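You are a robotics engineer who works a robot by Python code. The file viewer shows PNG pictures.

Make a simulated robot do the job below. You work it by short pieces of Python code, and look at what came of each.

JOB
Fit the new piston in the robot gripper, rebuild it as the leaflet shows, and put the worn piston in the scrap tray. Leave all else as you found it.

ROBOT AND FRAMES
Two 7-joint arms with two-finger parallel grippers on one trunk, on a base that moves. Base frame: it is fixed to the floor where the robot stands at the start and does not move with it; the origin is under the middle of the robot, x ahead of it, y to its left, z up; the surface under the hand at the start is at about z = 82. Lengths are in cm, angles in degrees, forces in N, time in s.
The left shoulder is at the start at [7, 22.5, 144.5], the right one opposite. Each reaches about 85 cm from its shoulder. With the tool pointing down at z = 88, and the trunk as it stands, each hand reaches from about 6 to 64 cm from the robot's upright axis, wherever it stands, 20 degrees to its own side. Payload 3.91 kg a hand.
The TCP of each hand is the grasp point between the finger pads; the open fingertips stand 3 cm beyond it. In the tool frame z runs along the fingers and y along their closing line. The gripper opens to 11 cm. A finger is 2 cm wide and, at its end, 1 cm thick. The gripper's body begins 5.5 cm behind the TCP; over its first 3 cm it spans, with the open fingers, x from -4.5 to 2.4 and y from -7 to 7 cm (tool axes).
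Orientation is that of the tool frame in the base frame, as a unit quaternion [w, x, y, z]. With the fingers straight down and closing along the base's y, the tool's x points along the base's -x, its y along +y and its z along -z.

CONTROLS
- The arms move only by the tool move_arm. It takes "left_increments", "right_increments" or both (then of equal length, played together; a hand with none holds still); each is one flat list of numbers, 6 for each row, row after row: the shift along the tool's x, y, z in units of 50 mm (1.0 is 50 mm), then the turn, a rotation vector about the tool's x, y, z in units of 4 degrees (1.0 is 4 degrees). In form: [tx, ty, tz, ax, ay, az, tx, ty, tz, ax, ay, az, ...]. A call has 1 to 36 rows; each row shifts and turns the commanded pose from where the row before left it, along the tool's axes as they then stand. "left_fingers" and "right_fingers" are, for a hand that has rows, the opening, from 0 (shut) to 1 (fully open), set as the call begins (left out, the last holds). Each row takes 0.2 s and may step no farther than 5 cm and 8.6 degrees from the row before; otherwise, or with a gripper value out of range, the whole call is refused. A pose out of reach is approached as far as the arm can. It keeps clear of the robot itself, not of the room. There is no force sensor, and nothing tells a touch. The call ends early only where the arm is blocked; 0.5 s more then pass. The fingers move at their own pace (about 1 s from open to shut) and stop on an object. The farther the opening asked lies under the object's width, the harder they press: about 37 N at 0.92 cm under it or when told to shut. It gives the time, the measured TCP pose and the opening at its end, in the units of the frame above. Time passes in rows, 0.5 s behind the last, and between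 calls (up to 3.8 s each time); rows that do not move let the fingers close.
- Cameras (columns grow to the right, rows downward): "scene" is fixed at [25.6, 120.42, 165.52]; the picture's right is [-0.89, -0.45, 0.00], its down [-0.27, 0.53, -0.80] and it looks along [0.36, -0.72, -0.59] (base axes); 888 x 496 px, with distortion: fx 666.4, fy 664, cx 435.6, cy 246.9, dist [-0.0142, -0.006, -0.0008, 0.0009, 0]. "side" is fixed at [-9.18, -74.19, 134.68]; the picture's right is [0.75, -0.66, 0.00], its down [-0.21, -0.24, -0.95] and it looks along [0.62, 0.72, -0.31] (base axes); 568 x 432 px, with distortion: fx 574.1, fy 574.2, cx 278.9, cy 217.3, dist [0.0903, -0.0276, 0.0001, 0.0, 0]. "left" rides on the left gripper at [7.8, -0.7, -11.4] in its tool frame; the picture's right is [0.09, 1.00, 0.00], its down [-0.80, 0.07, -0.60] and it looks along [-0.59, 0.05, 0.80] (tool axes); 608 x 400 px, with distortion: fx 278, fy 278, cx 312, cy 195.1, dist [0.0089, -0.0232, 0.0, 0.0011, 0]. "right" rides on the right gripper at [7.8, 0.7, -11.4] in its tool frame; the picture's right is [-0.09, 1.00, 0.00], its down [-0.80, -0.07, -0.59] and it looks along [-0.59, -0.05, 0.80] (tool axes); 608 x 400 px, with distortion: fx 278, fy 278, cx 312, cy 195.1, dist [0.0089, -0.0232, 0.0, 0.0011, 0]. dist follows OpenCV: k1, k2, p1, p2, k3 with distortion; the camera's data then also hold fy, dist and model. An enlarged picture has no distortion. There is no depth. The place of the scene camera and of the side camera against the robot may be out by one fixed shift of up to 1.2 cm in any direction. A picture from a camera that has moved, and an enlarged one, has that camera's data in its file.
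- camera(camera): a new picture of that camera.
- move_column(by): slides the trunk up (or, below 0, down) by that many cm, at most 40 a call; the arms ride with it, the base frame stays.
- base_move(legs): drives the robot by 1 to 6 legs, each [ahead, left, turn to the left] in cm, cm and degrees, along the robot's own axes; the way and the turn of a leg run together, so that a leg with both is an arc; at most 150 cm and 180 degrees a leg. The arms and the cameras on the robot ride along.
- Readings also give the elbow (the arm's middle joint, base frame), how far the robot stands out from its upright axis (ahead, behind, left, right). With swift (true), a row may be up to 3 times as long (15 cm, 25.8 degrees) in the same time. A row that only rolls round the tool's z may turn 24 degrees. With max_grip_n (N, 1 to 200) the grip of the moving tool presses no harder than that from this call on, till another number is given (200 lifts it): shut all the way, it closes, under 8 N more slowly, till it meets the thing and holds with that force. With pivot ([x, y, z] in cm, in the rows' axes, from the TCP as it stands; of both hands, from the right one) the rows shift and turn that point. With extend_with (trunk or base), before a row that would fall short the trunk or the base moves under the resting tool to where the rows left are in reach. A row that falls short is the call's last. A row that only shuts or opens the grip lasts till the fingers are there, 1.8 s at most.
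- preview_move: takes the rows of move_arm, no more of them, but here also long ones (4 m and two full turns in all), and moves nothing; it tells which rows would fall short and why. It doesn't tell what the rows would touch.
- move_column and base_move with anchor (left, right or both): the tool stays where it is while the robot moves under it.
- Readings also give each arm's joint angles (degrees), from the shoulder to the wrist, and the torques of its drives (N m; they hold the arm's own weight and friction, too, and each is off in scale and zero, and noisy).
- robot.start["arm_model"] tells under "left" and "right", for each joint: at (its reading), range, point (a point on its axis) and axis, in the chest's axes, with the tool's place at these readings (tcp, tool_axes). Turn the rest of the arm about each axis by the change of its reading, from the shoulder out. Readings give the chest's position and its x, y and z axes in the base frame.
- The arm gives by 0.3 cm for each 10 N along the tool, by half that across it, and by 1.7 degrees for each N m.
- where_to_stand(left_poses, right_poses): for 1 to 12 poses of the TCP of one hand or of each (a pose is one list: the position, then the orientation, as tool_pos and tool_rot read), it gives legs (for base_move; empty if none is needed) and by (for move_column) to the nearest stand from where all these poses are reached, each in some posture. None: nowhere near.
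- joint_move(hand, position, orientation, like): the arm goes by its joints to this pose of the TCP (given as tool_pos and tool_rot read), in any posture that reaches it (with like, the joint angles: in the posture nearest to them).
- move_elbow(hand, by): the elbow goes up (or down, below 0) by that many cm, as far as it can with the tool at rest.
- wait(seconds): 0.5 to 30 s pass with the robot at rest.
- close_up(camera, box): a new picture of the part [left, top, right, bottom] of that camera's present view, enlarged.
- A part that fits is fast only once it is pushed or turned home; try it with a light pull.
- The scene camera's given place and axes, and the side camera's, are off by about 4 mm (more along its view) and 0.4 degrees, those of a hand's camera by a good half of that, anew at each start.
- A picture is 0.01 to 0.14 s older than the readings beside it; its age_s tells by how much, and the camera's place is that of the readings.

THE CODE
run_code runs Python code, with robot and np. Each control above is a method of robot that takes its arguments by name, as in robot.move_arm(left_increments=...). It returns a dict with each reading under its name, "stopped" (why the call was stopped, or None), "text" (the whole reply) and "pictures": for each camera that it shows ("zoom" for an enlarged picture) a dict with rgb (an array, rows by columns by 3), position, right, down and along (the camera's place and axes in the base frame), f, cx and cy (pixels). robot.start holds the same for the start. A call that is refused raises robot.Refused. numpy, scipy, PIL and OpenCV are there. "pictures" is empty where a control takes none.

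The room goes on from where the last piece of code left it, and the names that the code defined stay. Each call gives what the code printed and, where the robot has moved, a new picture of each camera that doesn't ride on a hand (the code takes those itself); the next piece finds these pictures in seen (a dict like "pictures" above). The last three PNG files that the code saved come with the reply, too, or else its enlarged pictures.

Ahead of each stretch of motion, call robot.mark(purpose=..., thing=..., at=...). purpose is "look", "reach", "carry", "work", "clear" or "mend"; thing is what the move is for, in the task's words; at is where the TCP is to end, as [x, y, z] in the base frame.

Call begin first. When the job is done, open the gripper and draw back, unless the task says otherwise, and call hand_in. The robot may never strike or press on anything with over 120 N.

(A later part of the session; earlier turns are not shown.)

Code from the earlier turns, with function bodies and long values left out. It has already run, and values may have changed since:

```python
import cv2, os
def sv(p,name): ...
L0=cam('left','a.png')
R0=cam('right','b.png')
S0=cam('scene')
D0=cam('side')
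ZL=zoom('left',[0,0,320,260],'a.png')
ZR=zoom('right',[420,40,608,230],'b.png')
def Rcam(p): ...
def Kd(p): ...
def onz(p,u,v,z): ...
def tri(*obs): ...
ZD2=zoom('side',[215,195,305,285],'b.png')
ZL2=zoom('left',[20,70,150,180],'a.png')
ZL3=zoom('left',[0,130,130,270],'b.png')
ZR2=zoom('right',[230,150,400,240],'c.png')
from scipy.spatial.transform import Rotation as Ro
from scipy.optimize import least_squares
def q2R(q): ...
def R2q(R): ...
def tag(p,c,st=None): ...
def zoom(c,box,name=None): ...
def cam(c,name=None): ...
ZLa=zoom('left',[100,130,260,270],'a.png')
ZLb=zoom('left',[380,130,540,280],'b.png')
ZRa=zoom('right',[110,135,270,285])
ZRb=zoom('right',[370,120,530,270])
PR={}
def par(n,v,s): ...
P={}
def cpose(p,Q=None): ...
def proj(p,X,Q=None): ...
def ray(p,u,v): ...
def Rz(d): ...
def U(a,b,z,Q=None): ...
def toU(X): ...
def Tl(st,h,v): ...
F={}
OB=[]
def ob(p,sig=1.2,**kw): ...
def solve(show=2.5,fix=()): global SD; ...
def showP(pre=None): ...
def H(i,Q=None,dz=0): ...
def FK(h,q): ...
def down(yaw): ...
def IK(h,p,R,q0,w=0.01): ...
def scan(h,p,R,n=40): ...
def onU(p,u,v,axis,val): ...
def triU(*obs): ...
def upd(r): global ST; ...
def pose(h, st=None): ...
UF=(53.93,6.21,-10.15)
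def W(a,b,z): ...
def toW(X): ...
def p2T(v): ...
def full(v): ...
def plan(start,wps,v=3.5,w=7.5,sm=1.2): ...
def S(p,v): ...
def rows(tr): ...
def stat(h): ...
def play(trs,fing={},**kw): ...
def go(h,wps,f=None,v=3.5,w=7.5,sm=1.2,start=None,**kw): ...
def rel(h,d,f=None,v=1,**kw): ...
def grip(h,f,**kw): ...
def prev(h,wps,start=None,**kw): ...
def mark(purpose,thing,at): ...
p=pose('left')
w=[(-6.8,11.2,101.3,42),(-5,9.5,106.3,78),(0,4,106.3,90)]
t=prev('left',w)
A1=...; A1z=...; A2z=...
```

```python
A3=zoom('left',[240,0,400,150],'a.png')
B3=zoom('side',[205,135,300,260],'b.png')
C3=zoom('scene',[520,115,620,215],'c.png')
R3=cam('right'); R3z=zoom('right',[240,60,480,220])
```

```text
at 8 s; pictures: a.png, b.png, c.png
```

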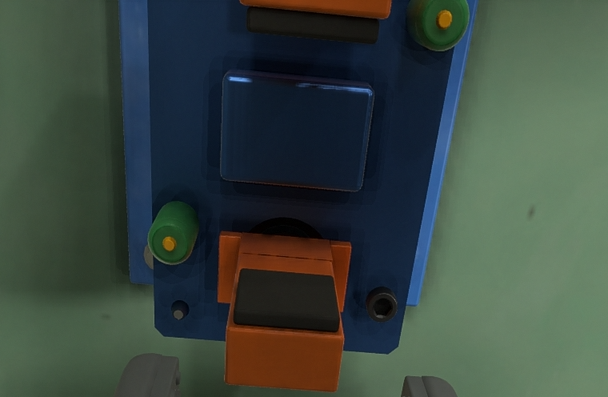

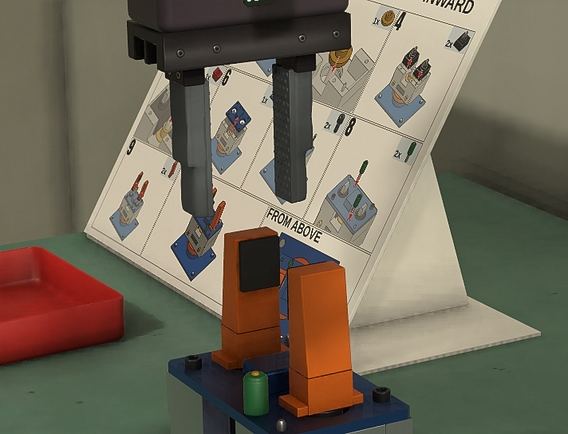

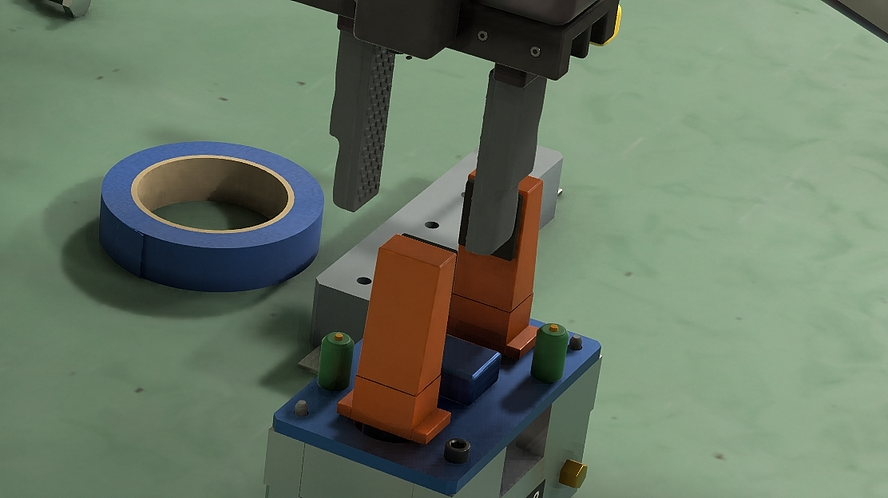

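```python
def pk(name,*ps,s=0.04):
    for i in range(3): par(f'{name}_{i}',0,s)
    for p in ps: p['pk']=name
pk('kL0',ZL,ZL2,ZL3,ZLa,ZLb); pk('kR0',ZR,ZR2,ZRa,ZRb); pk('kL3',A3,A2z); pk('kL1',A1z)
# rail/fingertip points in a hand's own camera must not take the pose noise
def Tl(st,h,v): return np.array(st[h+'_tool_pos'])+q2R(st[h+'_tool_rot'])@np.array(v,float)
def rigid(p):
    h=p['cam']; q=dict(p); q.pop('pk',None); s=1 if h=='right' else -1
    Rt=q2R(p['st'][h+'_tool_rot']); q['position']=Tl(p['st'],h,CAMT[h][0]); M=CAMT[h][1]@Rt.T
    q['right'],q['down'],q['along']=M; return q
for p in (L0,A1,A3,R0,R3):
    h=p['cam'];Rt=q2R(p['st'][h+'_tool_rot']); print(h,Rt.T@(p['position']-np.array(p['st'][h+'_tool_pos'])),np.round(Rcam(p)@Rt,4).tolist())
```

```text
left [  7.7   -0.64 -11.28] [[0.0875, 0.9962, 0.0002], [-0.8, 0.0703, -0.5958], [-0.5936, 0.052, 0.8031]]
left [  7.72  -0.75 -11.43] [[0.088, 0.9961, -0.0009], [-0.7994, 0.0701, -0.5967], [-0.5943, 0.0532, 0.8025]]
left [  7.59  -0.65 -11.59] [[0.0886, 0.9961, -0.0005], [-0.8003, 0.0709, -0.5955], [-0.5931, 0.0532, 0.8034]]
right [  7.73   0.61 -11.37] [[-0.0883, 0.9961, -0.0017], [-0.7994, -0.0719, -0.5965], [-0.5943, -0.0513, 0.8026]]
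right [  7.62   0.74 -11.53] [[-0.0901, 0.9959, -0.0001], [-0.8018, -0.0726, -0.5931], [-0.5907, -0.0534, 0.8051]]
at 8 s; pictures: none, as the robot has not moved
```

```python
def orth(M): U_,_,V=np.linalg.svd(np.array(M,float)); return U_@V
CAMT={'left':(np.array([7.7,-.68,-11.4]),orth([[.0879,.9961,0],[-.8,.0706,-.5958],[-.5935,.0524,.803]])),
      'right':(np.array([7.7,.68,-11.4]),orth([[-.0879,.9961,0],[-.8,-.0706,-.5958],[-.5935,-.0524,.803]]))}
MIX=[0.0,0.0]
def cpose(p,Q=None,own=False):
    Q=Q or P; c=p['cam']; key=('base',own,tuple(MIX))
    if key not in p:
        R=Rcam(p); o=np.array(p['position'],float)
        if c in CAMT:
            o2=Tl(p['st'],c,CAMT[c][0]); R2=CAMT[c][1]@q2R(p['st'][c+'_tool_rot']).T
            m=(0,0) if own else MIX
            o=o2+m[0]*(o-o2); R=orth(R2+m[1]*(R-R2))
        p[key]=(o,R)
    o,R=p[key]
    t=np.array([Q[f'{c}_t{i}'] for i in range(3)]); r=np.radians([Q[f'{c}_r{i}'] for i in range(3)])
    pos=o+R.T@t; k=p.get('pk')
    if k and not own:
        pos=pos+np.array([Q[f'{k}_{i}'] for i in range(3)]); r=r+np.radians([Q[f'{k}_{i}'] for i in range(3,6)])
    return pos, Ro.from_rotvec(r).as_matrix()@R
def proj(p,X,Q=None,own=False):
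    X=np.atleast_2d(np.array(X,float)); K,d=Kd(p); o,R=cpose(p,Q,own)
    Xc=(X-o)@R.T
    if not d.any(): return (Xc[:,:2]/Xc[:,2:]*[K[0,0],K[1,1]]+K[:2,2]).squeeze()
    return cv2.projectPoints(Xc,np.zeros(3),np.zeros(3),K,d)[0][:,0].squeeze()
def pk(name,*ps,s=0.04,sr=0.06):
    for i in range(6): par(f'{name}_{i}',0,s if i<3 else sr)
    for p in ps: p['pk']=name
pk('kL0',ZL,ZL2,ZL3,ZLa,ZLb); pk('kR0',ZR,ZR2,ZRa,ZRb); pk('kL3',A3,A2z); pk('kL1',A1z)
def solve(show=2.5,fix=()):
    names=[n for n in PR if n not in fix]; x0=np.array([P[n] for n in names],float)
    mu=np.array([PR[n][0] for n in names]);sg=np.array([PR[n][1] for n in names])
    def one(o,Q):
        p,k,uv,s=o; return (proj(p,F[k](Q,p['st']),Q,k.startswith(p['cam']))-uv)/s
    class Tr(dict):
        def __getitem__(s,k): s.used.add(k); return dict.__getitem__(s,k)
    dep={n:[] for n in names}
    for j,o in enumerate(OB):
        T=Tr(P);T.used=set(); one(o,T)
        for n in T.used:
            if n in dep: dep[n].append(j)
    def res(x):
        Q=dict(P);Q.update(zip(names,x)); return np.concatenate([one(o,Q) for o in OB]+[(x-mu)/sg])
    def jac(x):
        Q=dict(P);Q.update(zip(names,x)); r0=[one(o,Q) for o in OB]; J=np.zeros((2*len(OB)+len(x),len(x)))
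        for i,n in enumerate(names):
            Q[n]+=1e-4
            for j in dep[n]: J[2*j:2*j+2,i]=(one(OB[j],Q)-r0[j])/1e-4
            Q[n]-=1e-4; J[2*len(OB)+i,i]=1/sg[i]
        return J
    s=least_squares(res,x0,jac,loss='soft_l1',f_scale=2,x_scale=sg,max_nfev=25)
    P.update(zip(names,s.x)); C=np.linalg.inv(s.jac.T@s.jac); global SD; SD=dict(zip(names,np.sqrt(np.diag(C))))
    r=res(s.x)[:2*len(OB)].reshape(-1,2)
    print('rms',np.sqrt((r**2).mean()).round(3),'cost',round(s.cost,1))
    for (p,k,uv,sg_),e in zip(OB,r):
        if np.linalg.norm(e)>show: print('  ',p['cam'],k,uv,e*sg_)
for n,v,s in [('oa',1.3,.3),('ob',4.35,.5),('oz',101.9,1),('rxb',-2.3,1)]: par(n,v,s)
for nm,s in(('L',1),('R',-1)):
    for n2,s2 in(('F',-1),('B',1)): F['or'+nm+n2]=lambda Q,st,s=s,s2=s2:U(s2*Q['oa'],s*Q['ob'],Q['oz'],Q)
for h in('left','right'):
    for i,(s,k) in enumerate([(-1,'ry2'),(-1,'ry1'),(1,'ry1'),(1,'ry2')]):
        F[f'{h}railb{i}']=lambda Q,st,h=h,s=s,k=k:Tl(st,h,[Q['rxb'],s*Q[k],Q['rz']])
ob(A3,1.0,sensB=(168,244),sensF=(444,19),pinB=(179,314),screwF=(382,306))
ob(A3,1.5,orLB=(226,384),orLF=(337,391))
ob(A2z,1.0,sensB=(223,144),pinB=(230,196),screwF=(383,190));ob(A1z,1.0,sensB=(224,147),pinB=(231,199),screwF=(383,193))
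ob(ZL3,2,orRF=(21,240),orRB=(80,341)); ob(ZD2,1.5,orRF=(271,92),orRB=(333,80),orLF=(166,35))
ob(B3,1.2,leftrail3=(181,54),leftrail2=(217,49),leftrail1=(303,38),leftrail0=(334,33))
ob(C3,1.2,leftrailb2=(483,36),leftrailb3=(535,52),sensB=(338,334),sensF=(554,326),pinB=(302,404),pinF=(576,338),screwF=(457,444),H4=(364,281),H3=(432,225))
ob(C3,1.5,orLB=(379,247),orLF=(441,266))
for m in ([1,1],[0,0],[.5,.5],[0,.5],[.2,.5]):
    MIX[:]=m; print(m); solve()
showP()
```

```text
[1, 1]
rms 2.451 cost 157.5
   side leftrail0 [334.  33.] [1.75 2.59]
   scene H3 [432. 225.] [-33.76  27.07]
[0, 0]
rms 2.476 cost 153.4
   side leftrail0 [334.  33.] [1.59 2.63]
   scene H3 [432. 225.] [-34.14  27.38]
[0.5, 0.5]
rms 2.463 cost 153.8
   side leftrail0 [334.  33.] [1.68 2.59]
   scene H3 [432. 225.] [-33.95  27.22]
[0, 0.5]
rms 2.474 cost 153.0
   side leftrail0 [334.  33.] [1.65 2.6 ]
   scene H3 [432. 225.] [-34.12  27.38]
[0.2, 0.5]
rms 2.47 cost 152.9
   side leftrail0 [334.  33.] [1.66 2.6 ]
   scene H3 [432. 225.] [-34.06  27.32]
left_t0=-0.10±0.02; left_r0=0.02±0.09; left_t1=0.01±0.06; left_r1=0.06±0.09; left_t2=0.32±0.08; left_r2=-0.10±0.07; right_t0=-0.13±0.02; right_r0=-0.04±0.11; right_t1=-0.22±0.06; right_r1=0.09±0.10; right_t2=0.01±0.08; right_r2=-0.17±0.07; side_t0=-0.17±0.14; side_r0=0.39±0.06; side_t1=0.33±0.13; side_r1=0.02±0.08; side_t2=0.64±0.21; side_r2=-0.17±0.07; scene_t0=-0.28±0.17; scene_r0=0.09±0.09; scene_t1=0.24±0.20; scene_r1=0.09±0.09; scene_t2=-0.12±0.28; scene_r2=-0.16±0.06; ux=53.87±0.02; uy=6.21±0.03; uth=-10.16±0.12; pa=6.93±0.03; pb=8.93±0.04; pz=82.66±0.12; ba=5.50±0.03; bb=7.49±0.03; bz=83.24±0.11; sa=3.30±0.02; sb=2.88±0.02; sz=96.52±0.10; da=3.24±0.02; db=5.62±0.02; dz=94.67±0.10; ka=3.23±0.02; kb=4.82±0.02; kz=94.76±0.10; rx=2.36±0.02; ry1=2.50±0.01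; ry2=4.55±0.02; rz=-6.45±0.10; fx=0.56±0.02; fy=7.08±0.04; fz=-4.87±0.10; tx=0.93±0.03; tz=2.89±0.09; hx=60.49±0.07; hy=-30.01±0.07; hth=-10.34±0.25; hz=85.59±0.12; npx=94.29±0.14; npy=-4.75±0.11; npz=87.56±0.15; hs1=4.91±0.06; hs2=8.70±0.07; hs3=12.24±0.07; hs4=15.53±0.07; kL0_0=-0.01±0.03; kL0_1=-0.01±0.03; kL0_2=0.02±0.03; kR0_0=0.00±0.04; kR0_1=0.02±0.04; kR0_2=-0.01±0.04; kL3_0=0.01±0.03; kL3_1=-0.04±0.03; kL3_2=0.04±0.04; kL1_0=-0.02±0.03; kL1_1=0.01±0.03; kL1_2=0.00±0.04; kL0_3=0.00±0.06; kL0_4=0.01±0.06; kL0_5=-0.02±0.06; kR0_3=-0.01±0.06; kR0_4=-0.01±0.06; kR0_5=-0.02±0.06; kL3_3=-0.01±0.06; kL3_4=0.01±0.06; kL3_5=-0.01±0.06; kL1_3=0.01±0.06; kL1_4=-0.02±0.06; kL1_5=-0.01±0.06; oa=1.29±0.02; ob=4.34±0.02; oz=101.90±0.10; rxb=-2.10±0.08
at 8 s; pictures: none, as the robot has not moved
```

```python
OB[:]=[(p,('H2' if (p is C3 and k=='H3') else k),uv,s) for p,k,uv,s in OB]
MIX[:]=[0.1,.5]; solve()
def UW(a,b,z): return toW(U(a,b,z))
REC={}
t=UW(0,3.85,100.5); print(t)
mark('reach','left orange finger of the gripper',t)
go('left',[(t[0],t[1],104.5,90),S((*t,90),1.5)],v=2)
G0=zoom('left',[220,40,400,200],'a.png')
grip('left',0); REC['oL_home']=pose('left')
G1=zoom('left',[220,40,400,200],'b.png')
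zoom('side',[215,170,300,260],'c.png');
```

```text
rms 0.645 cost 55.4
   side leftrail0 [334.  33.] [1.68 2.63]
[ -0.06   3.84 100.5 ]
left [ -0.08   4.   100.43  90.17   0.     0.  ] w=4.58 q=[  -6    4  -11  108   15 -101   82] zc=144.51 t=9.2 err [-0.01  0.16 -0.07  0.17  0.    0.  ]
left [ -0.03   3.98 100.42  90.17  -0.01   0.16] w=2.63 q=[  -6    4  -11  108   15 -102   82] zc=144.51 t=10.2
at 10 s; pictures: scene, side, a.png, b.png, c.png
```

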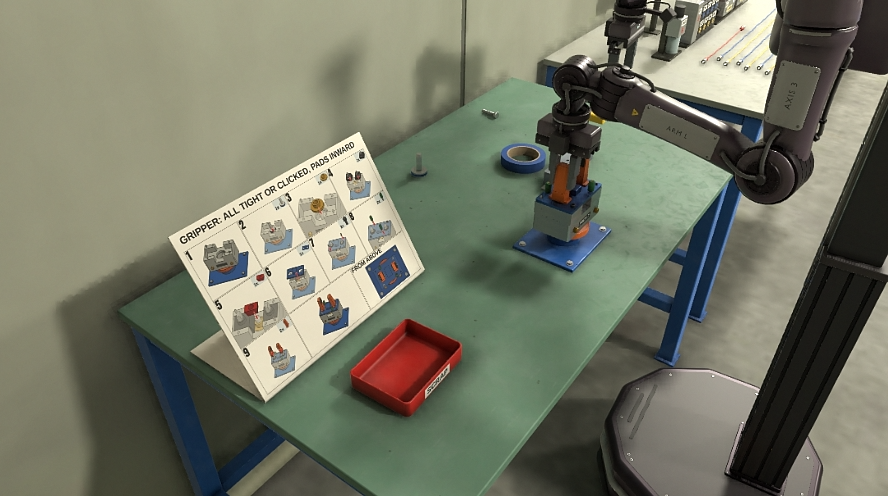

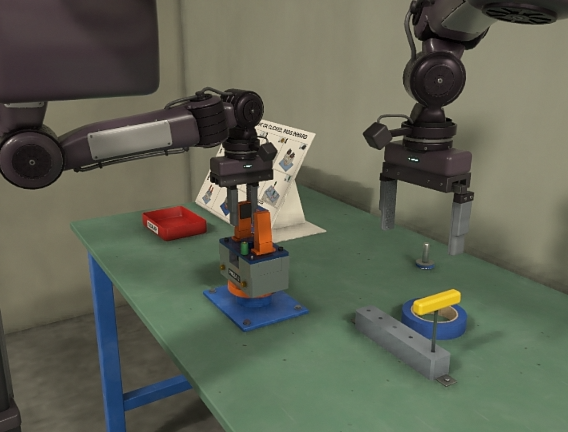

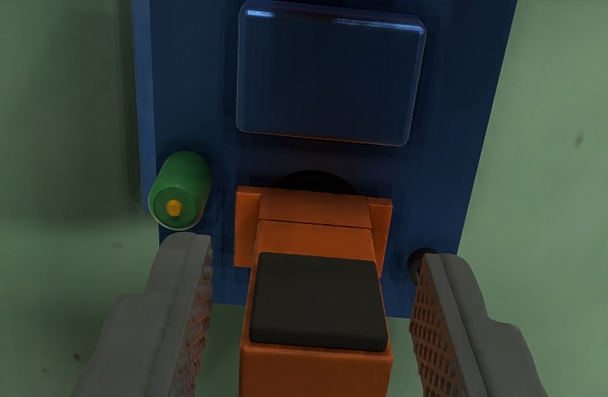

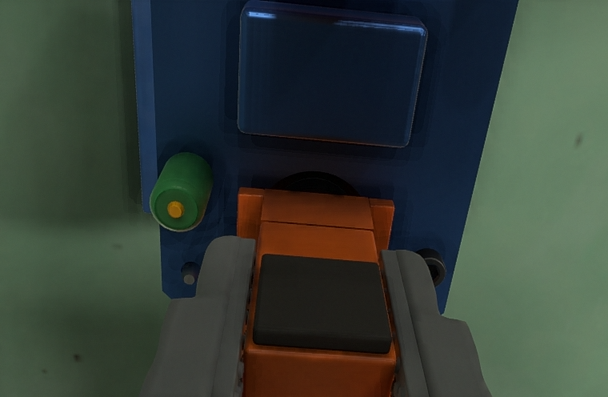

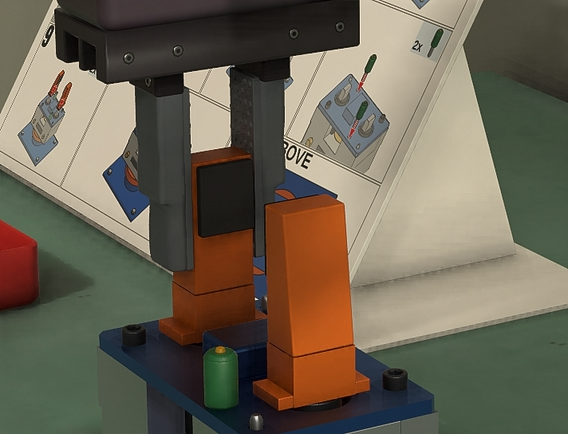

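```python
PIC={'oL_home':G1}
p=pose('left'); mark('work','pull the left orange finger off its post',p+full([0,0,3.8]))
go('left',[S(p+full([0,0,1]),.4),S(p+full([0,0,3.8]),1)])
G2=zoom('left',[220,40,400,200],'a.png')
B4=zoom('side',[215,180,290,260],'b.png'); C4=zoom('scene',[530,150,610,210],'c.png')
```

```text
left [ -0.16   3.85 104.47  90.17  -0.01   0.16] w=2.6 q=[  -4    6  -12  113   15 -108   84] zc=144.51 t=12.1 err [-0.13 -0.12  0.25  0.    0.    0.  ]
at 12 s; pictures: scene, side, a.png, b.png, c.png
```

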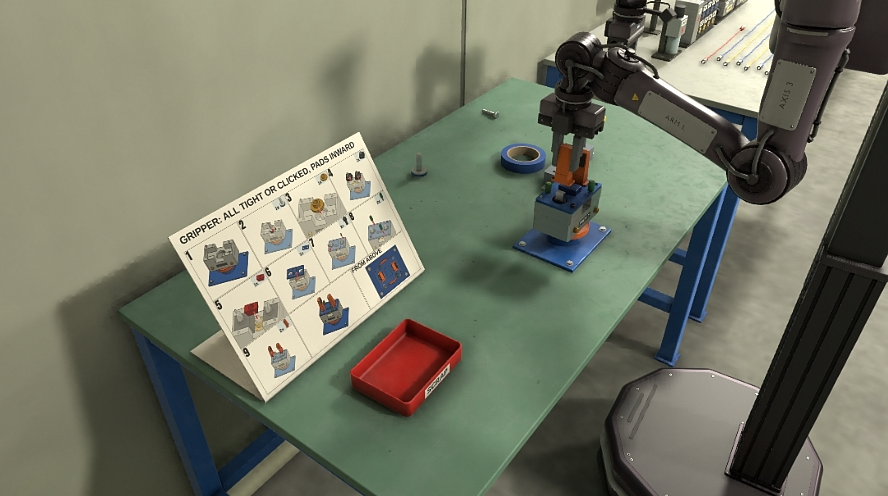

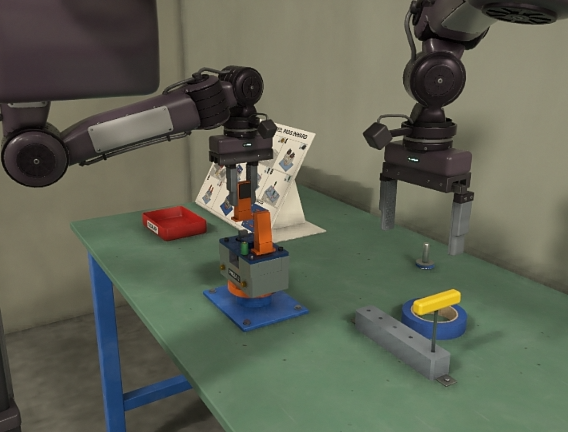

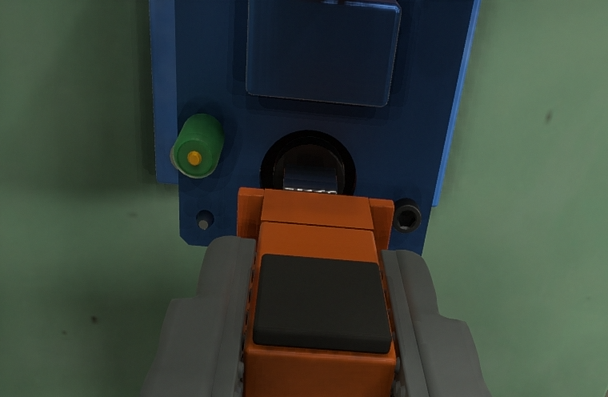

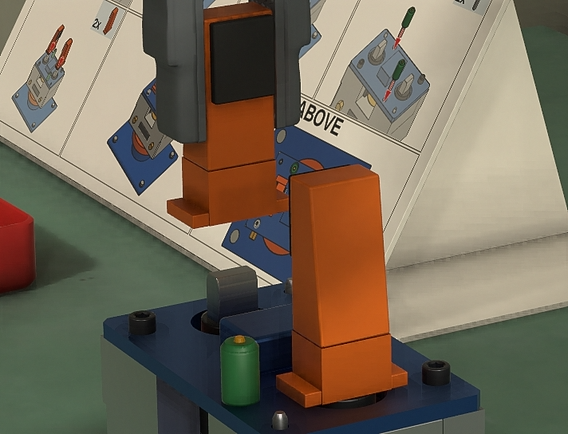

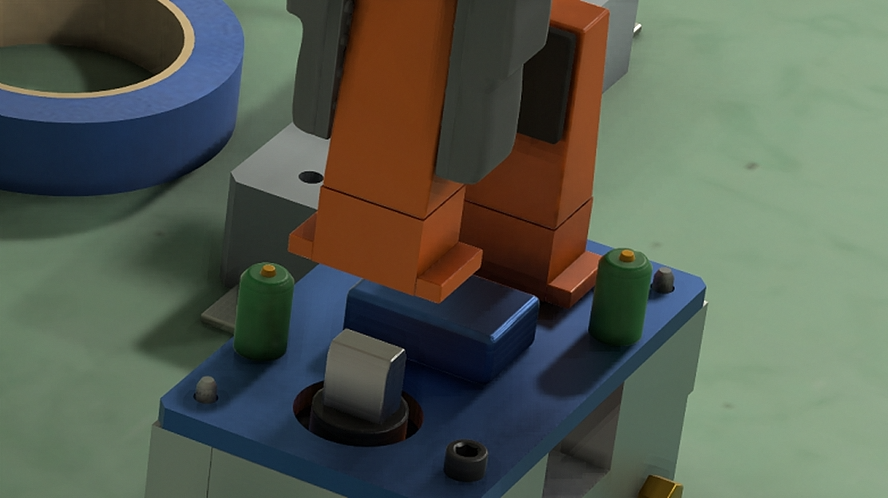

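```python
def triW(*obs):
    X,e=tri(*obs); return toW(X).round(2),e.round(2)
def onW(p,u,v,axis,val):
    o,w=ray(p,u,v); o=toW(o); w=Rz(-UF[2])@w; return o+w*(val-o[axis])/w[axis]
print('front outer bottom',triW((B4,167,214),(C4,441,303)))
print('front inner bottom',triW((B4,194,227),(C4,481,267)))
print('front inner top',triW((B4,194,213),(C4,481,248),(G2,394,201)))
print('post top',triW((B4,231,269),(C4,374,340)))
# table: plate's lower corner, and specks
Zt1=zoom('side',[225,295,275,340],'a.png'); Zt2=zoom('scene',[545,245,605,280],'b.png')
```

```text
front outer bottom (array([-2.16,  4.79, 98.41]), array([0.01, 0.01]))
front inner bottom (array([-2.13,  2.82, 98.47]), array([0.03, 0.03]))
front inner top (array([-2.1 ,  2.79, 98.96]), array([0.05, 0.04, 0.05]))
post top (array([-0.17,  3.86, 96.23]), array([0.01, 0.01]))
at 12 s; pictures: a.png, b.png
```

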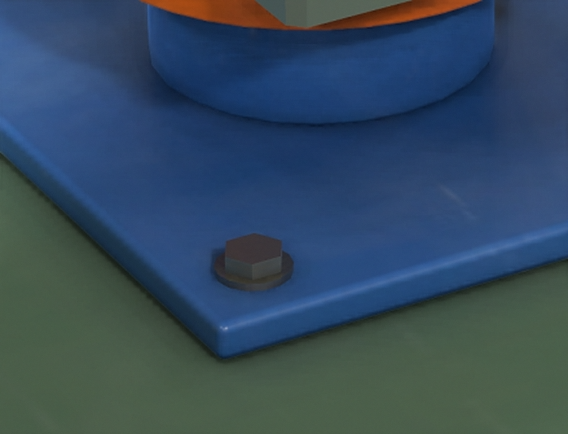

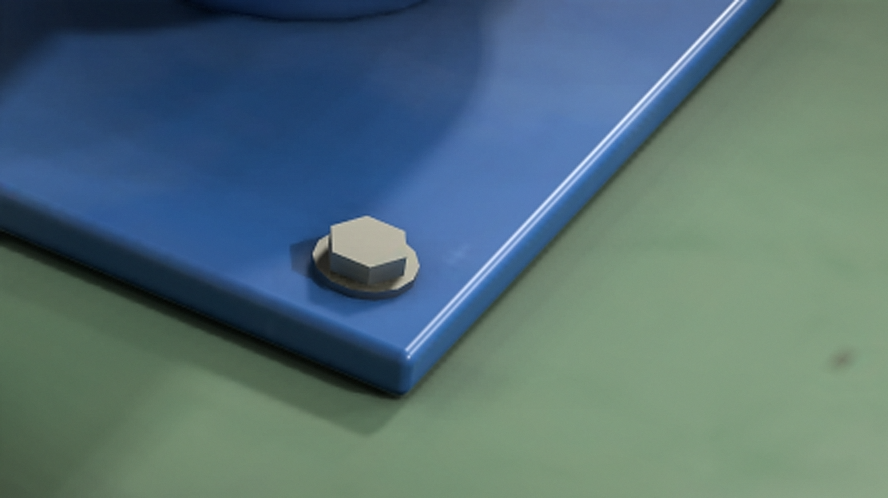

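```python
print(onW(Zt1,222,358,0,-7.05),onW(Zt1,222,358,1,-8.98),onW(Zt2,403,395,0,-7.03))
for sp in [(6,31,88),(6,23,88),(-10,20,86),(-10,34,86),(-1,36,86),(0,45,88)]:
    print(sp,prev('left',[(0,13,104.5,90),(sp[0],sp[1],sp[2]+6,90),(*sp,90)]))
```

```text
[-7.05 -9.05 82.24] [-7.02 -8.98 82.19] [-7.03  8.96 82.15]
(6, 31, 88) every row is in reach
(6, 23, 88) every row is in reach
(-10, 20, 86) every row is in reach
(-10, 34, 86) every row is in reach
(-1, 36, 86) every row is in reach
(0, 45, 88) every row is in reach
at 12 s; pictures: scene, side
```

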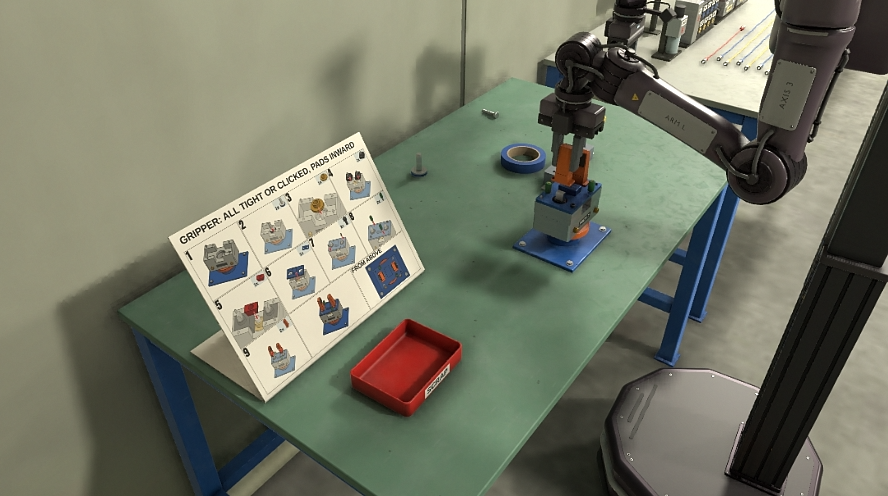

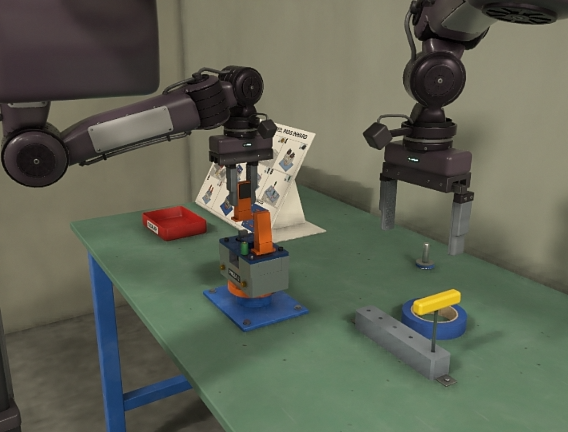

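```python
TZ=82.13
t=(6,31,TZ+6.03)
mark('carry','left orange finger to the bench',t)
go('left',[(0.3,10,104.5,90),(6,29,98,90),(6,31,93,90),S((6,31,t[2]+.7,90),2)])
p=pose('left'); go('left',[(6,31,t[2]-.15,90)],v=.4)
REC['oL_park']=pose('left')
PIC['oL_park']=zoom('left',[220,40,400,200],'a.png')
def zat(c,X,half,name=None,aspect=None):
    base={'scene':S0,'side':D0}.get(c) or cam(c)
    u,v=proj(base,W(*X)); h_,w_=base['rgb'].shape[:2]; hw=half*w_/h_
    u=np.clip(u,hw,w_-hw);v=np.clip(v,half,h_-half)
    return zoom(c,[u-hw,v-half,u+hw,v+half],name)
zat('scene',(6,31,85),35,'b.png');
```

```text
left [ 6.21 31.   88.76 90.08  0.1  -0.24] w=2.6 q=[ 21   9  27  55   7 -77  50] zc=144.47 t=15.8 err [ 0.21  0.   -0.1   0.08  0.1  -0.24]
left [ 5.89 30.97 88.12 89.6   0.09 -0.07] w=2.6 q=[ 21   9  27  54   7 -76  50] zc=144.47 t=17.1 err [-0.11 -0.03  0.11 -0.4   0.09 -0.07]
at 17 s; pictures: scene, side, a.png, b.png
```

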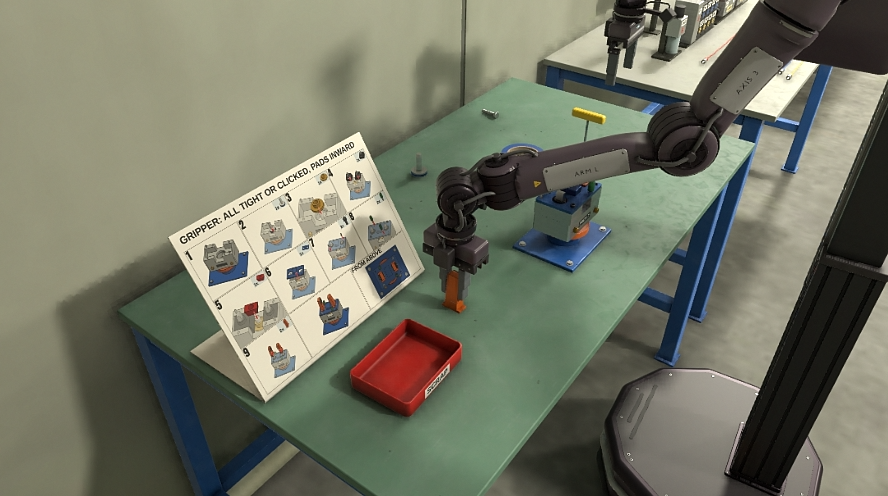

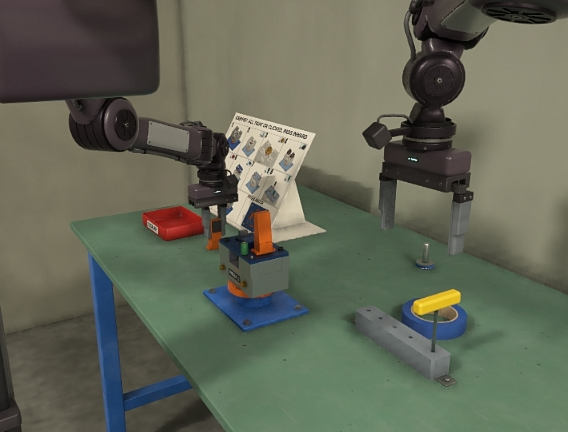

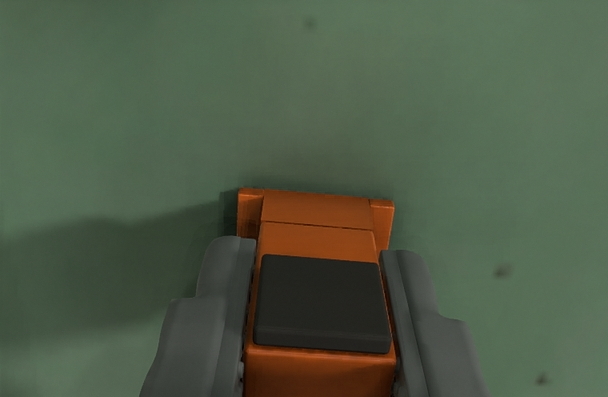

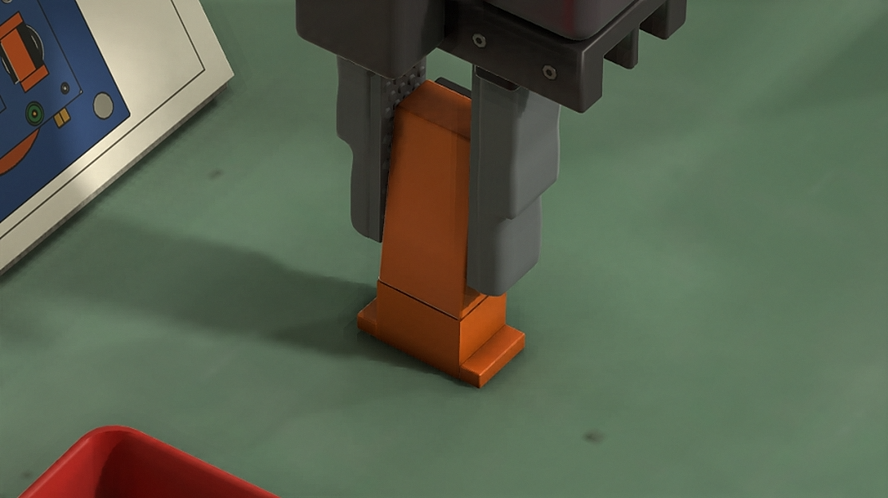

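```python
CMD={'left':pose('left')-full([0,0,.11]),'right':pose('right')}; ERR={'left':[],'right':[]}
_play=play
def play(trs,fing={},**kw):
    r=_play(trs,fing,**kw)
    for h,t in trs.items():
        CMD[h]=CMD[h]+t[-1]-t[0]; e=pose(h)-CMD[h]; ERR[h].append(e); print('   meas-cmd',e)
    return r
def goc(h,wps,f=None,**kw): return go(h,wps,f,start=CMD[h].copy(),**kw)
p=pose('left')
mark('clear','left orange finger',p+full([0,0,6]))
grip('left',4.6)
REC['oL_rel']=pose('left'); PIC['oL_rel']=zoom('left',[220,40,400,200],'a.png')
t=UW(0,-3.85,100.5)
mark('reach','right orange finger of the gripper',t)
goc('left',[S((p[0],p[1],94,90),2.5),(3,18,103,90),(0,4,106,90),(t[0],t[1],106,90),S((t[0],t[1],104,90),2)])
A5=zoom('left',[220,20,400,180],'b.png')
```

```text
left [ 5.94 30.96 88.12 89.6   0.07  0.09] w=4.65 q=[ 21   9  27  54   7 -76  50] zc=144.47 t=17.8
left [  0.28  -4.04 104.13  90.17  -0.1    0.23] w=4.65 q=[   0    6  -25  110   17 -108   95] zc=144.57 t=22.0 err [ 0.34 -0.18  0.13  0.17 -0.1   0.23]
   meas-cmd [ 0.34 -0.18  0.13  0.17 -0.1   0.23]
at 22 s; pictures: scene, side, a.png, b.png
```

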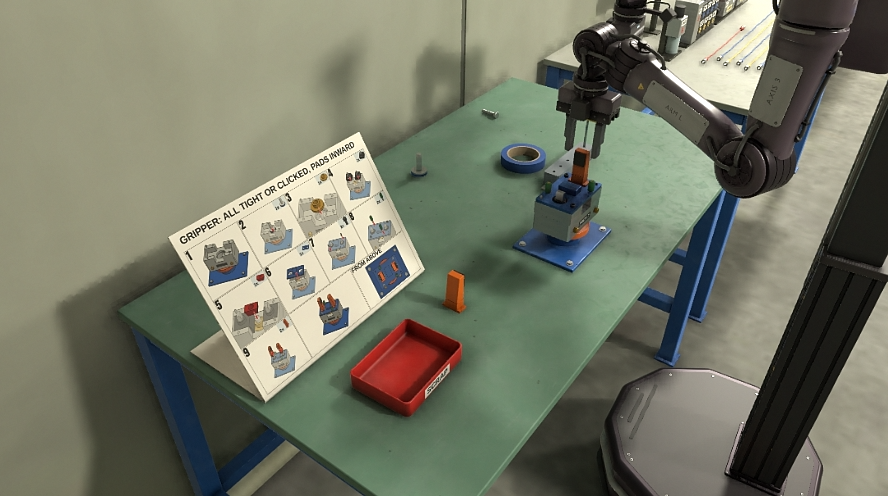

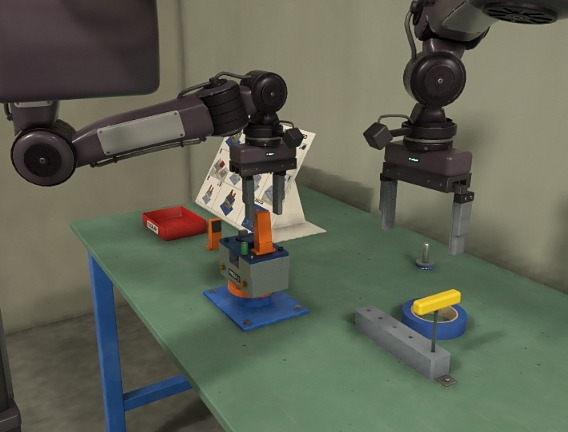

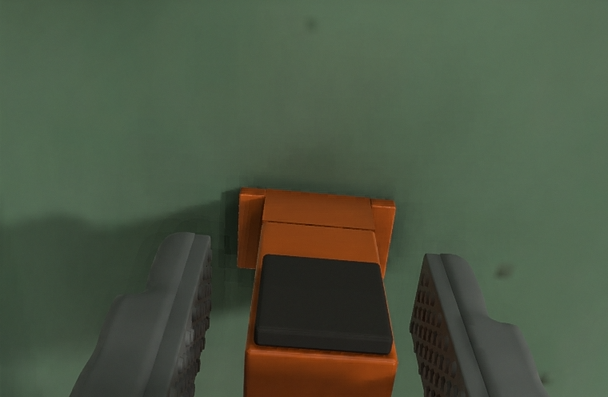

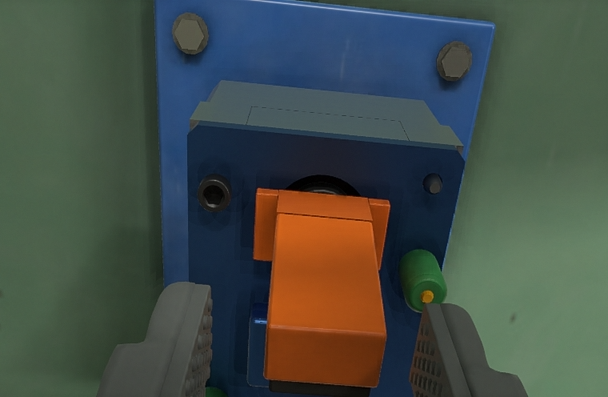

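```python
ob(A5,1.0,boltBR=(189,33),boltFR=(454,61),screwB=(214,195),pinF=(434,185),sensF=(427,297)); ob(A5,1.5,orRB=(267,326),orRF=(386,333))
print([ (k,(proj(p,F[k](P,p['st']))-uv).round(1)) for p,k,uv,s in OB[-7:]])
upd(robot.wait(seconds=.5)); print(stat('left'))
A5b=zoom('left',[220,20,400,180],'b.png')
def shift(p,q,box=None):
    a=cv2.cvtColor(p['rgb'],cv2.COLOR_RGB2GRAY).astype(np.float32);b=cv2.cvtColor(q['rgb'],cv2.COLOR_RGB2GRAY).astype(np.float32)
    x0,y0,x1,y1=box; m=cv2.matchTemplate(b,a[y0:y1,x0:x1],cv2.TM_CCOEFF_NORMED); y,x=np.unravel_index(m.argmax(),m.shape)
    def sub(l,c,r): d=l-2*c+r; return 0 if d==0 else (l-r)/(2*d)
    dx=sub(*m[y,x-1:x+2]) if 0<x<m.shape[1]-1 else 0; dy=sub(*m[y-1:y+2,x]) if 0<y<m.shape[0]-1 else 0
    return np.array([x+dx-x0,y+dy-y0]),round(float(m.max()),2)
print(shift(A5,A5b,(180,100,460,260)))
```

```text
[('boltBR', array([1.3, 2.8])), ('boltFR', array([2.8, 2. ])), ('screwB', array([2.2, 2.2])), ('pinF', array([2.6, 3.8])), ('sensF', array([2.8, 4.1])), ('orRB', array([4.2, 5.1])), ('orRF', array([2.3, 7.2]))]
left [  0.29  -4.05 104.13  90.17  -0.1    0.23] w=4.65 q=[   0    6  -25  110   17 -108   95] zc=144.57 t=22.5
(array([ 0.06, -0.17]), 1.0)
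at 23 s; pictures: scene, side, b.png
```

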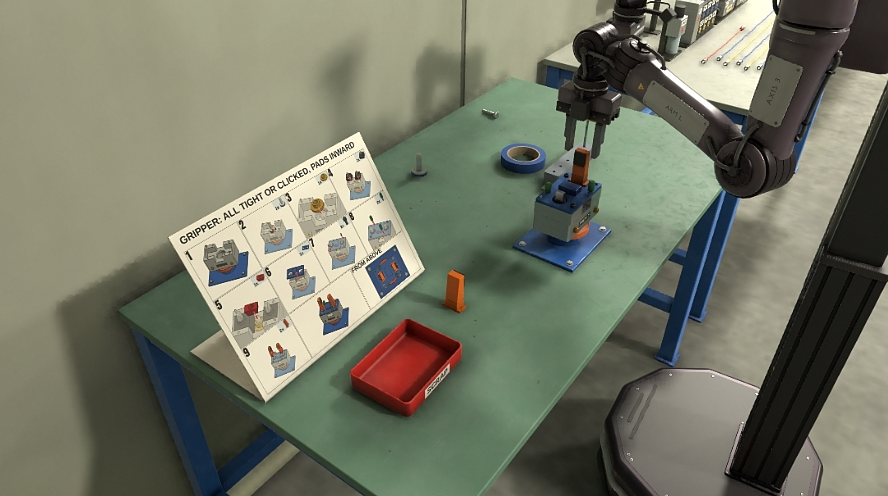

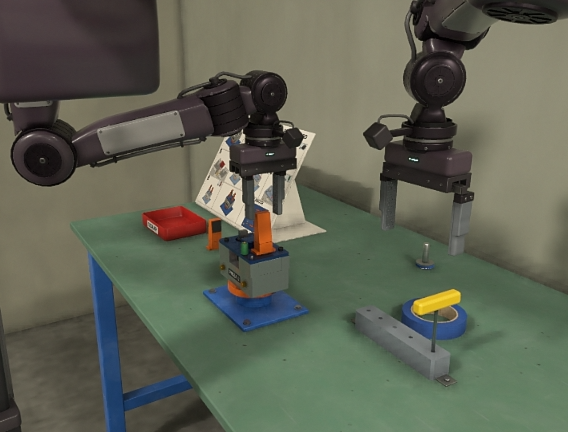

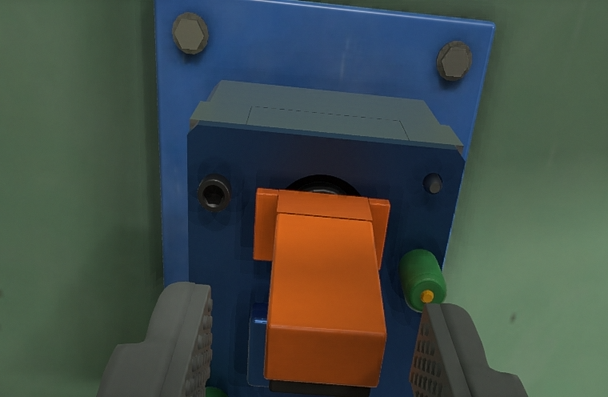

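```python
pk('kL5',A5); solve(); showP(['u','left','k'+'a','kb','kz','sa','sb'])
t=UW(0,-3.9,100.45)
go('left',[(t[0],t[1],102.5,90),(*t,90)],v=1.5)
grip('left',0); REC['oR_home']=pose('left'); PIC['oR_home']=zoom('left',[220,40,400,200],'a.png')
```

```text
rms 0.648 cost 60.8
left_t0=-0.12±0.01; left_r0=0.02±0.08; left_t1=0.01±0.06; left_r1=-0.03±0.08; left_t2=0.32±0.08; left_r2=-0.09±0.07; ux=53.88±0.02; uy=6.20±0.03; uth=-10.14±0.11; sa=3.30±0.01; sb=2.89±0.02; ka=3.23±0.02; kb=4.81±0.02; kz=94.76±0.10
left [ -0.16  -3.82 100.64  90.17  -0.1    0.23] w=4.65 q=[  -3    5  -25  106   17 -102   93] zc=144.57 t=23.7 err [-0.11  0.1   0.19  0.17 -0.1   0.23]
   meas-cmd [ 0.24 -0.09  0.32  0.34 -0.21  0.47]
left [ -0.18  -3.79 100.63  90.17   0.25  -0.06] w=2.61 q=[  -3    5  -25  106   17 -102   94] zc=144.57 t=24.9
at 25 s; pictures: scene, side, a.png
```

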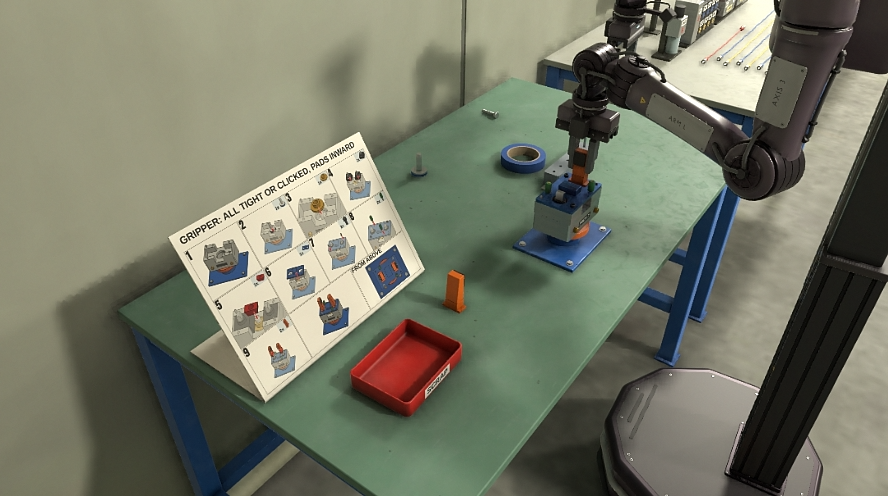

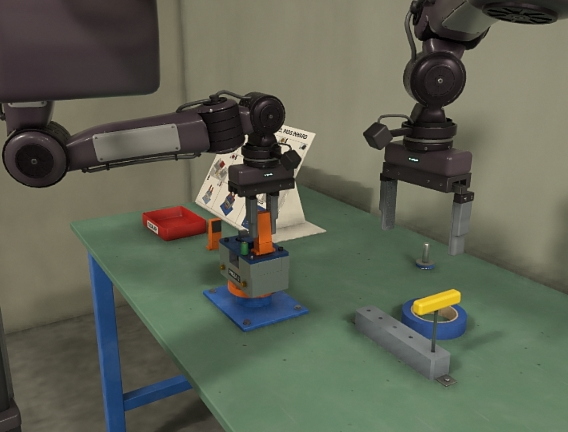

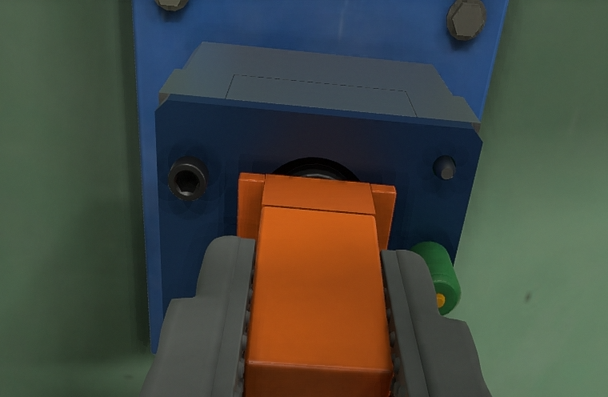

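```python
G3=PIC['oR_home']
n0=len(OB)
ob(G0,1.0,sensB=(173,208)); ob(G1,1.0,sensB=(175,210),pinB=(189,279)); ob(G2,1.0,sensB=(194,158),pinB=(203,223),screwF=(407,216))
ob(G3,1.0,screwB=(186,181),pinF=(448,173),boltFR=(466,20))
for p,k,uv,s in OB[n0:]:
    z=toW(F[k](P,p['st'])); print(k,pose('left',p['st'])[:3],'seen-model',(onW(p,*uv,2,z[2])-z)[:2], 'campos diff',Rz(-UF[2])@(p['position']-Tl(p['st'],'left',CAMT['left'][0])))
del OB[n0:]
```

```text
sensB [ -0.08   4.   100.43] seen-model [0.02 0.03] campos diff [ 0.06  0.04 -0.  ]
sensB [ -0.03   3.98 100.42] seen-model [0.01 0.04] campos diff [-0.06 -0.04  0.1 ]
pinB [ -0.03   3.98 100.42] seen-model [0.04 0.05] campos diff [-0.06 -0.04  0.1 ]
sensB [ -0.16   3.85 104.47] seen-model [-0.04  0.08] campos diff [-0.07 -0.13  0.1 ]
pinB [ -0.16   3.85 104.47] seen-model [-0.01  0.06] campos diff [-0.07 -0.13  0.1 ]
screwF [ -0.16   3.85 104.47] seen-model [-0.04  0.02] campos diff [-0.07 -0.13  0.1 ]
screwB [ -0.18  -3.79 100.63] seen-model [-0.02  0.03] campos diff [ 0.31 -0.03  0.09]
pinF [ -0.18  -3.79 100.63] seen-model [-0.11  0.07] campos diff [ 0.31 -0.03  0.09]
boltFR [ -0.18  -3.79 100.63] seen-model [-0.02  0.08] campos diff [ 0.31 -0.03  0.09]
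at 25 s; pictures: none, as the robot has not moved
```

```python
play=_play; MIX[:]=[0.05,.3]
p=pose('left'); mark('work','pull the right orange finger off its post',p+full([0,0,4]))
q=p.copy(); q[4:]=0.5*q[4:]
go('left',[S(p+full([0,0,1]),.4),S(p+full([0,0,4]),1)],start=p)
G4=zoom('left',[220,40,400,200],'a.png')
sh=shift(PIC['oR_home'],G4,(262,180,380,300)); print(sh)
if abs(sh[0]).max()<6 and sh[1]>.8:
    z=TZ+6.24; mark('carry','right orange finger to the bench',(6,23,z))
    go('left',[(0,9,104.8,90),(5,21,98,90),(6,23,93,90),S((6,23,z+1,90),2),S((6,23,z-.2,90),.5)])
    REC['oR_park']=pose('left'); PIC['oR_park']=zoom('left',[220,40,400,200],'b.png'); zat('scene',(6,23,85),35,'c.png')
```

```text
left [ -0.1   -3.65 104.59  90.17   0.     0.  ] w=2.61 q=[  -1    6  -25  111   17 -108   94] zc=144.57 t=26.7 err [ 0.09  0.14 -0.04  0.   -0.25  0.06]
(array([-0.03, -0.05]), 0.85)
left [ 6.01 22.95 88.24 90.17  0.    0.  ] w=2.61 q=[ 14   3  19  65  11 -79  55] zc=144.56 t=29.9 err [ 0.01 -0.05  0.07  0.17  0.    0.  ]
at 30 s; pictures: scene, side, a.png, b.png, c.png
```

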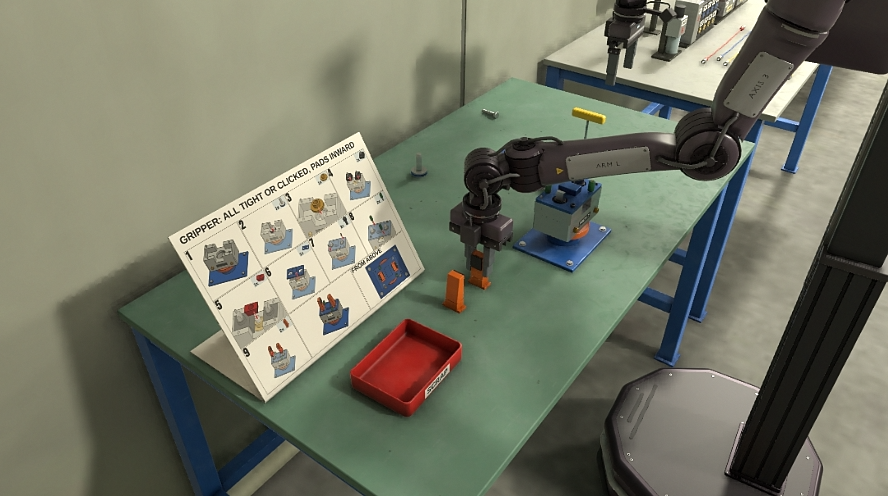

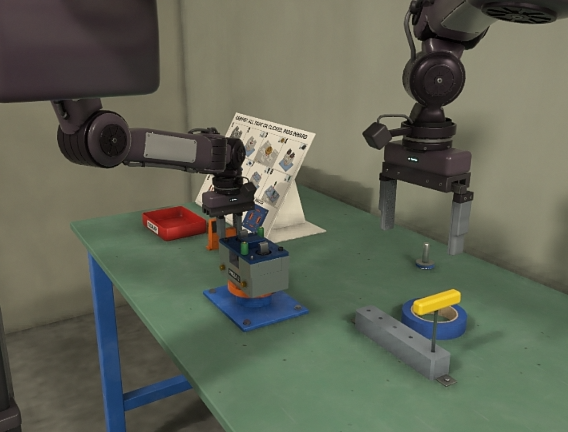

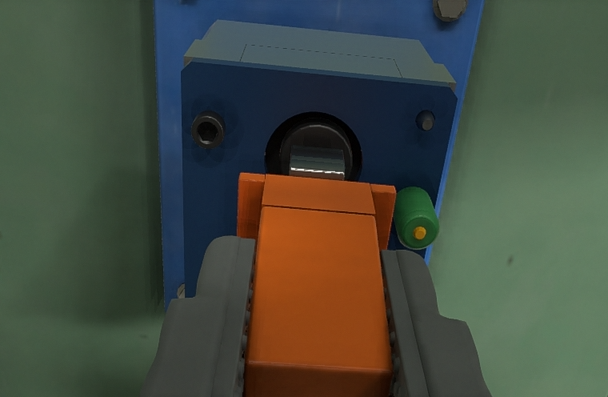

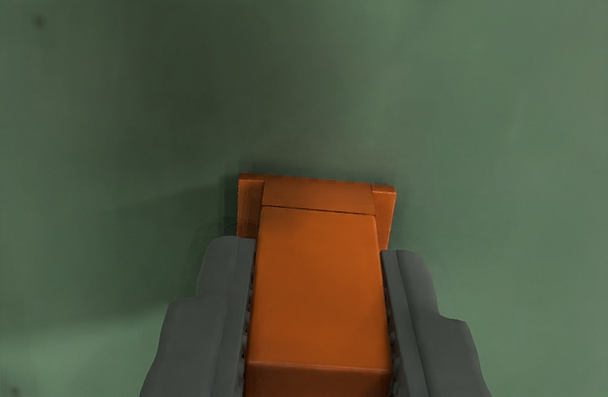

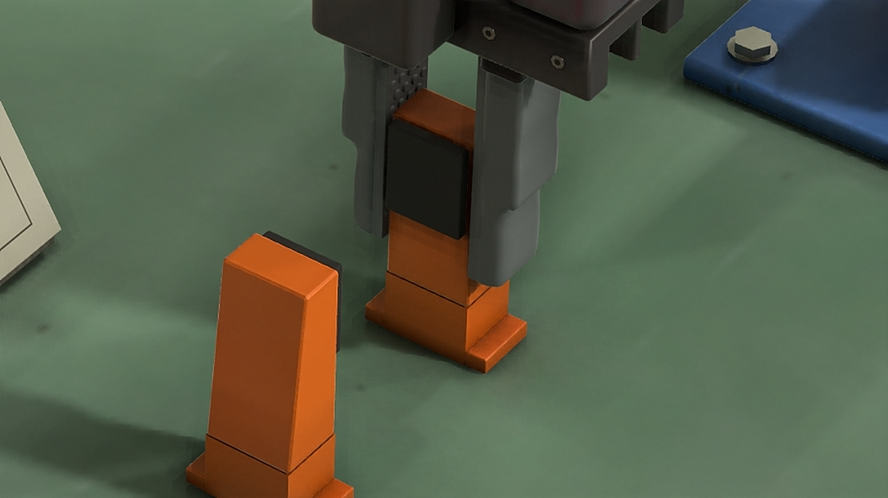

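```python
Ks=zoom('scene',[560,100,625,160],'a.png'); sv(R3z,'b.png')
Kr=zoom('right',[250,60,400,200],'c.png')
print([toW(H(i)) for i in range(5)])
```

```text
[array([ 12.88, -34.5 ,  85.56]), array([ 12.89, -29.59,  85.56]), array([ 12.9 , -25.8 ,  85.56]), array([ 12.91, -22.21,  85.56]), array([ 12.92, -19.  ,  85.56])]
at 30 s; pictures: a.png, b.png, c.png
```

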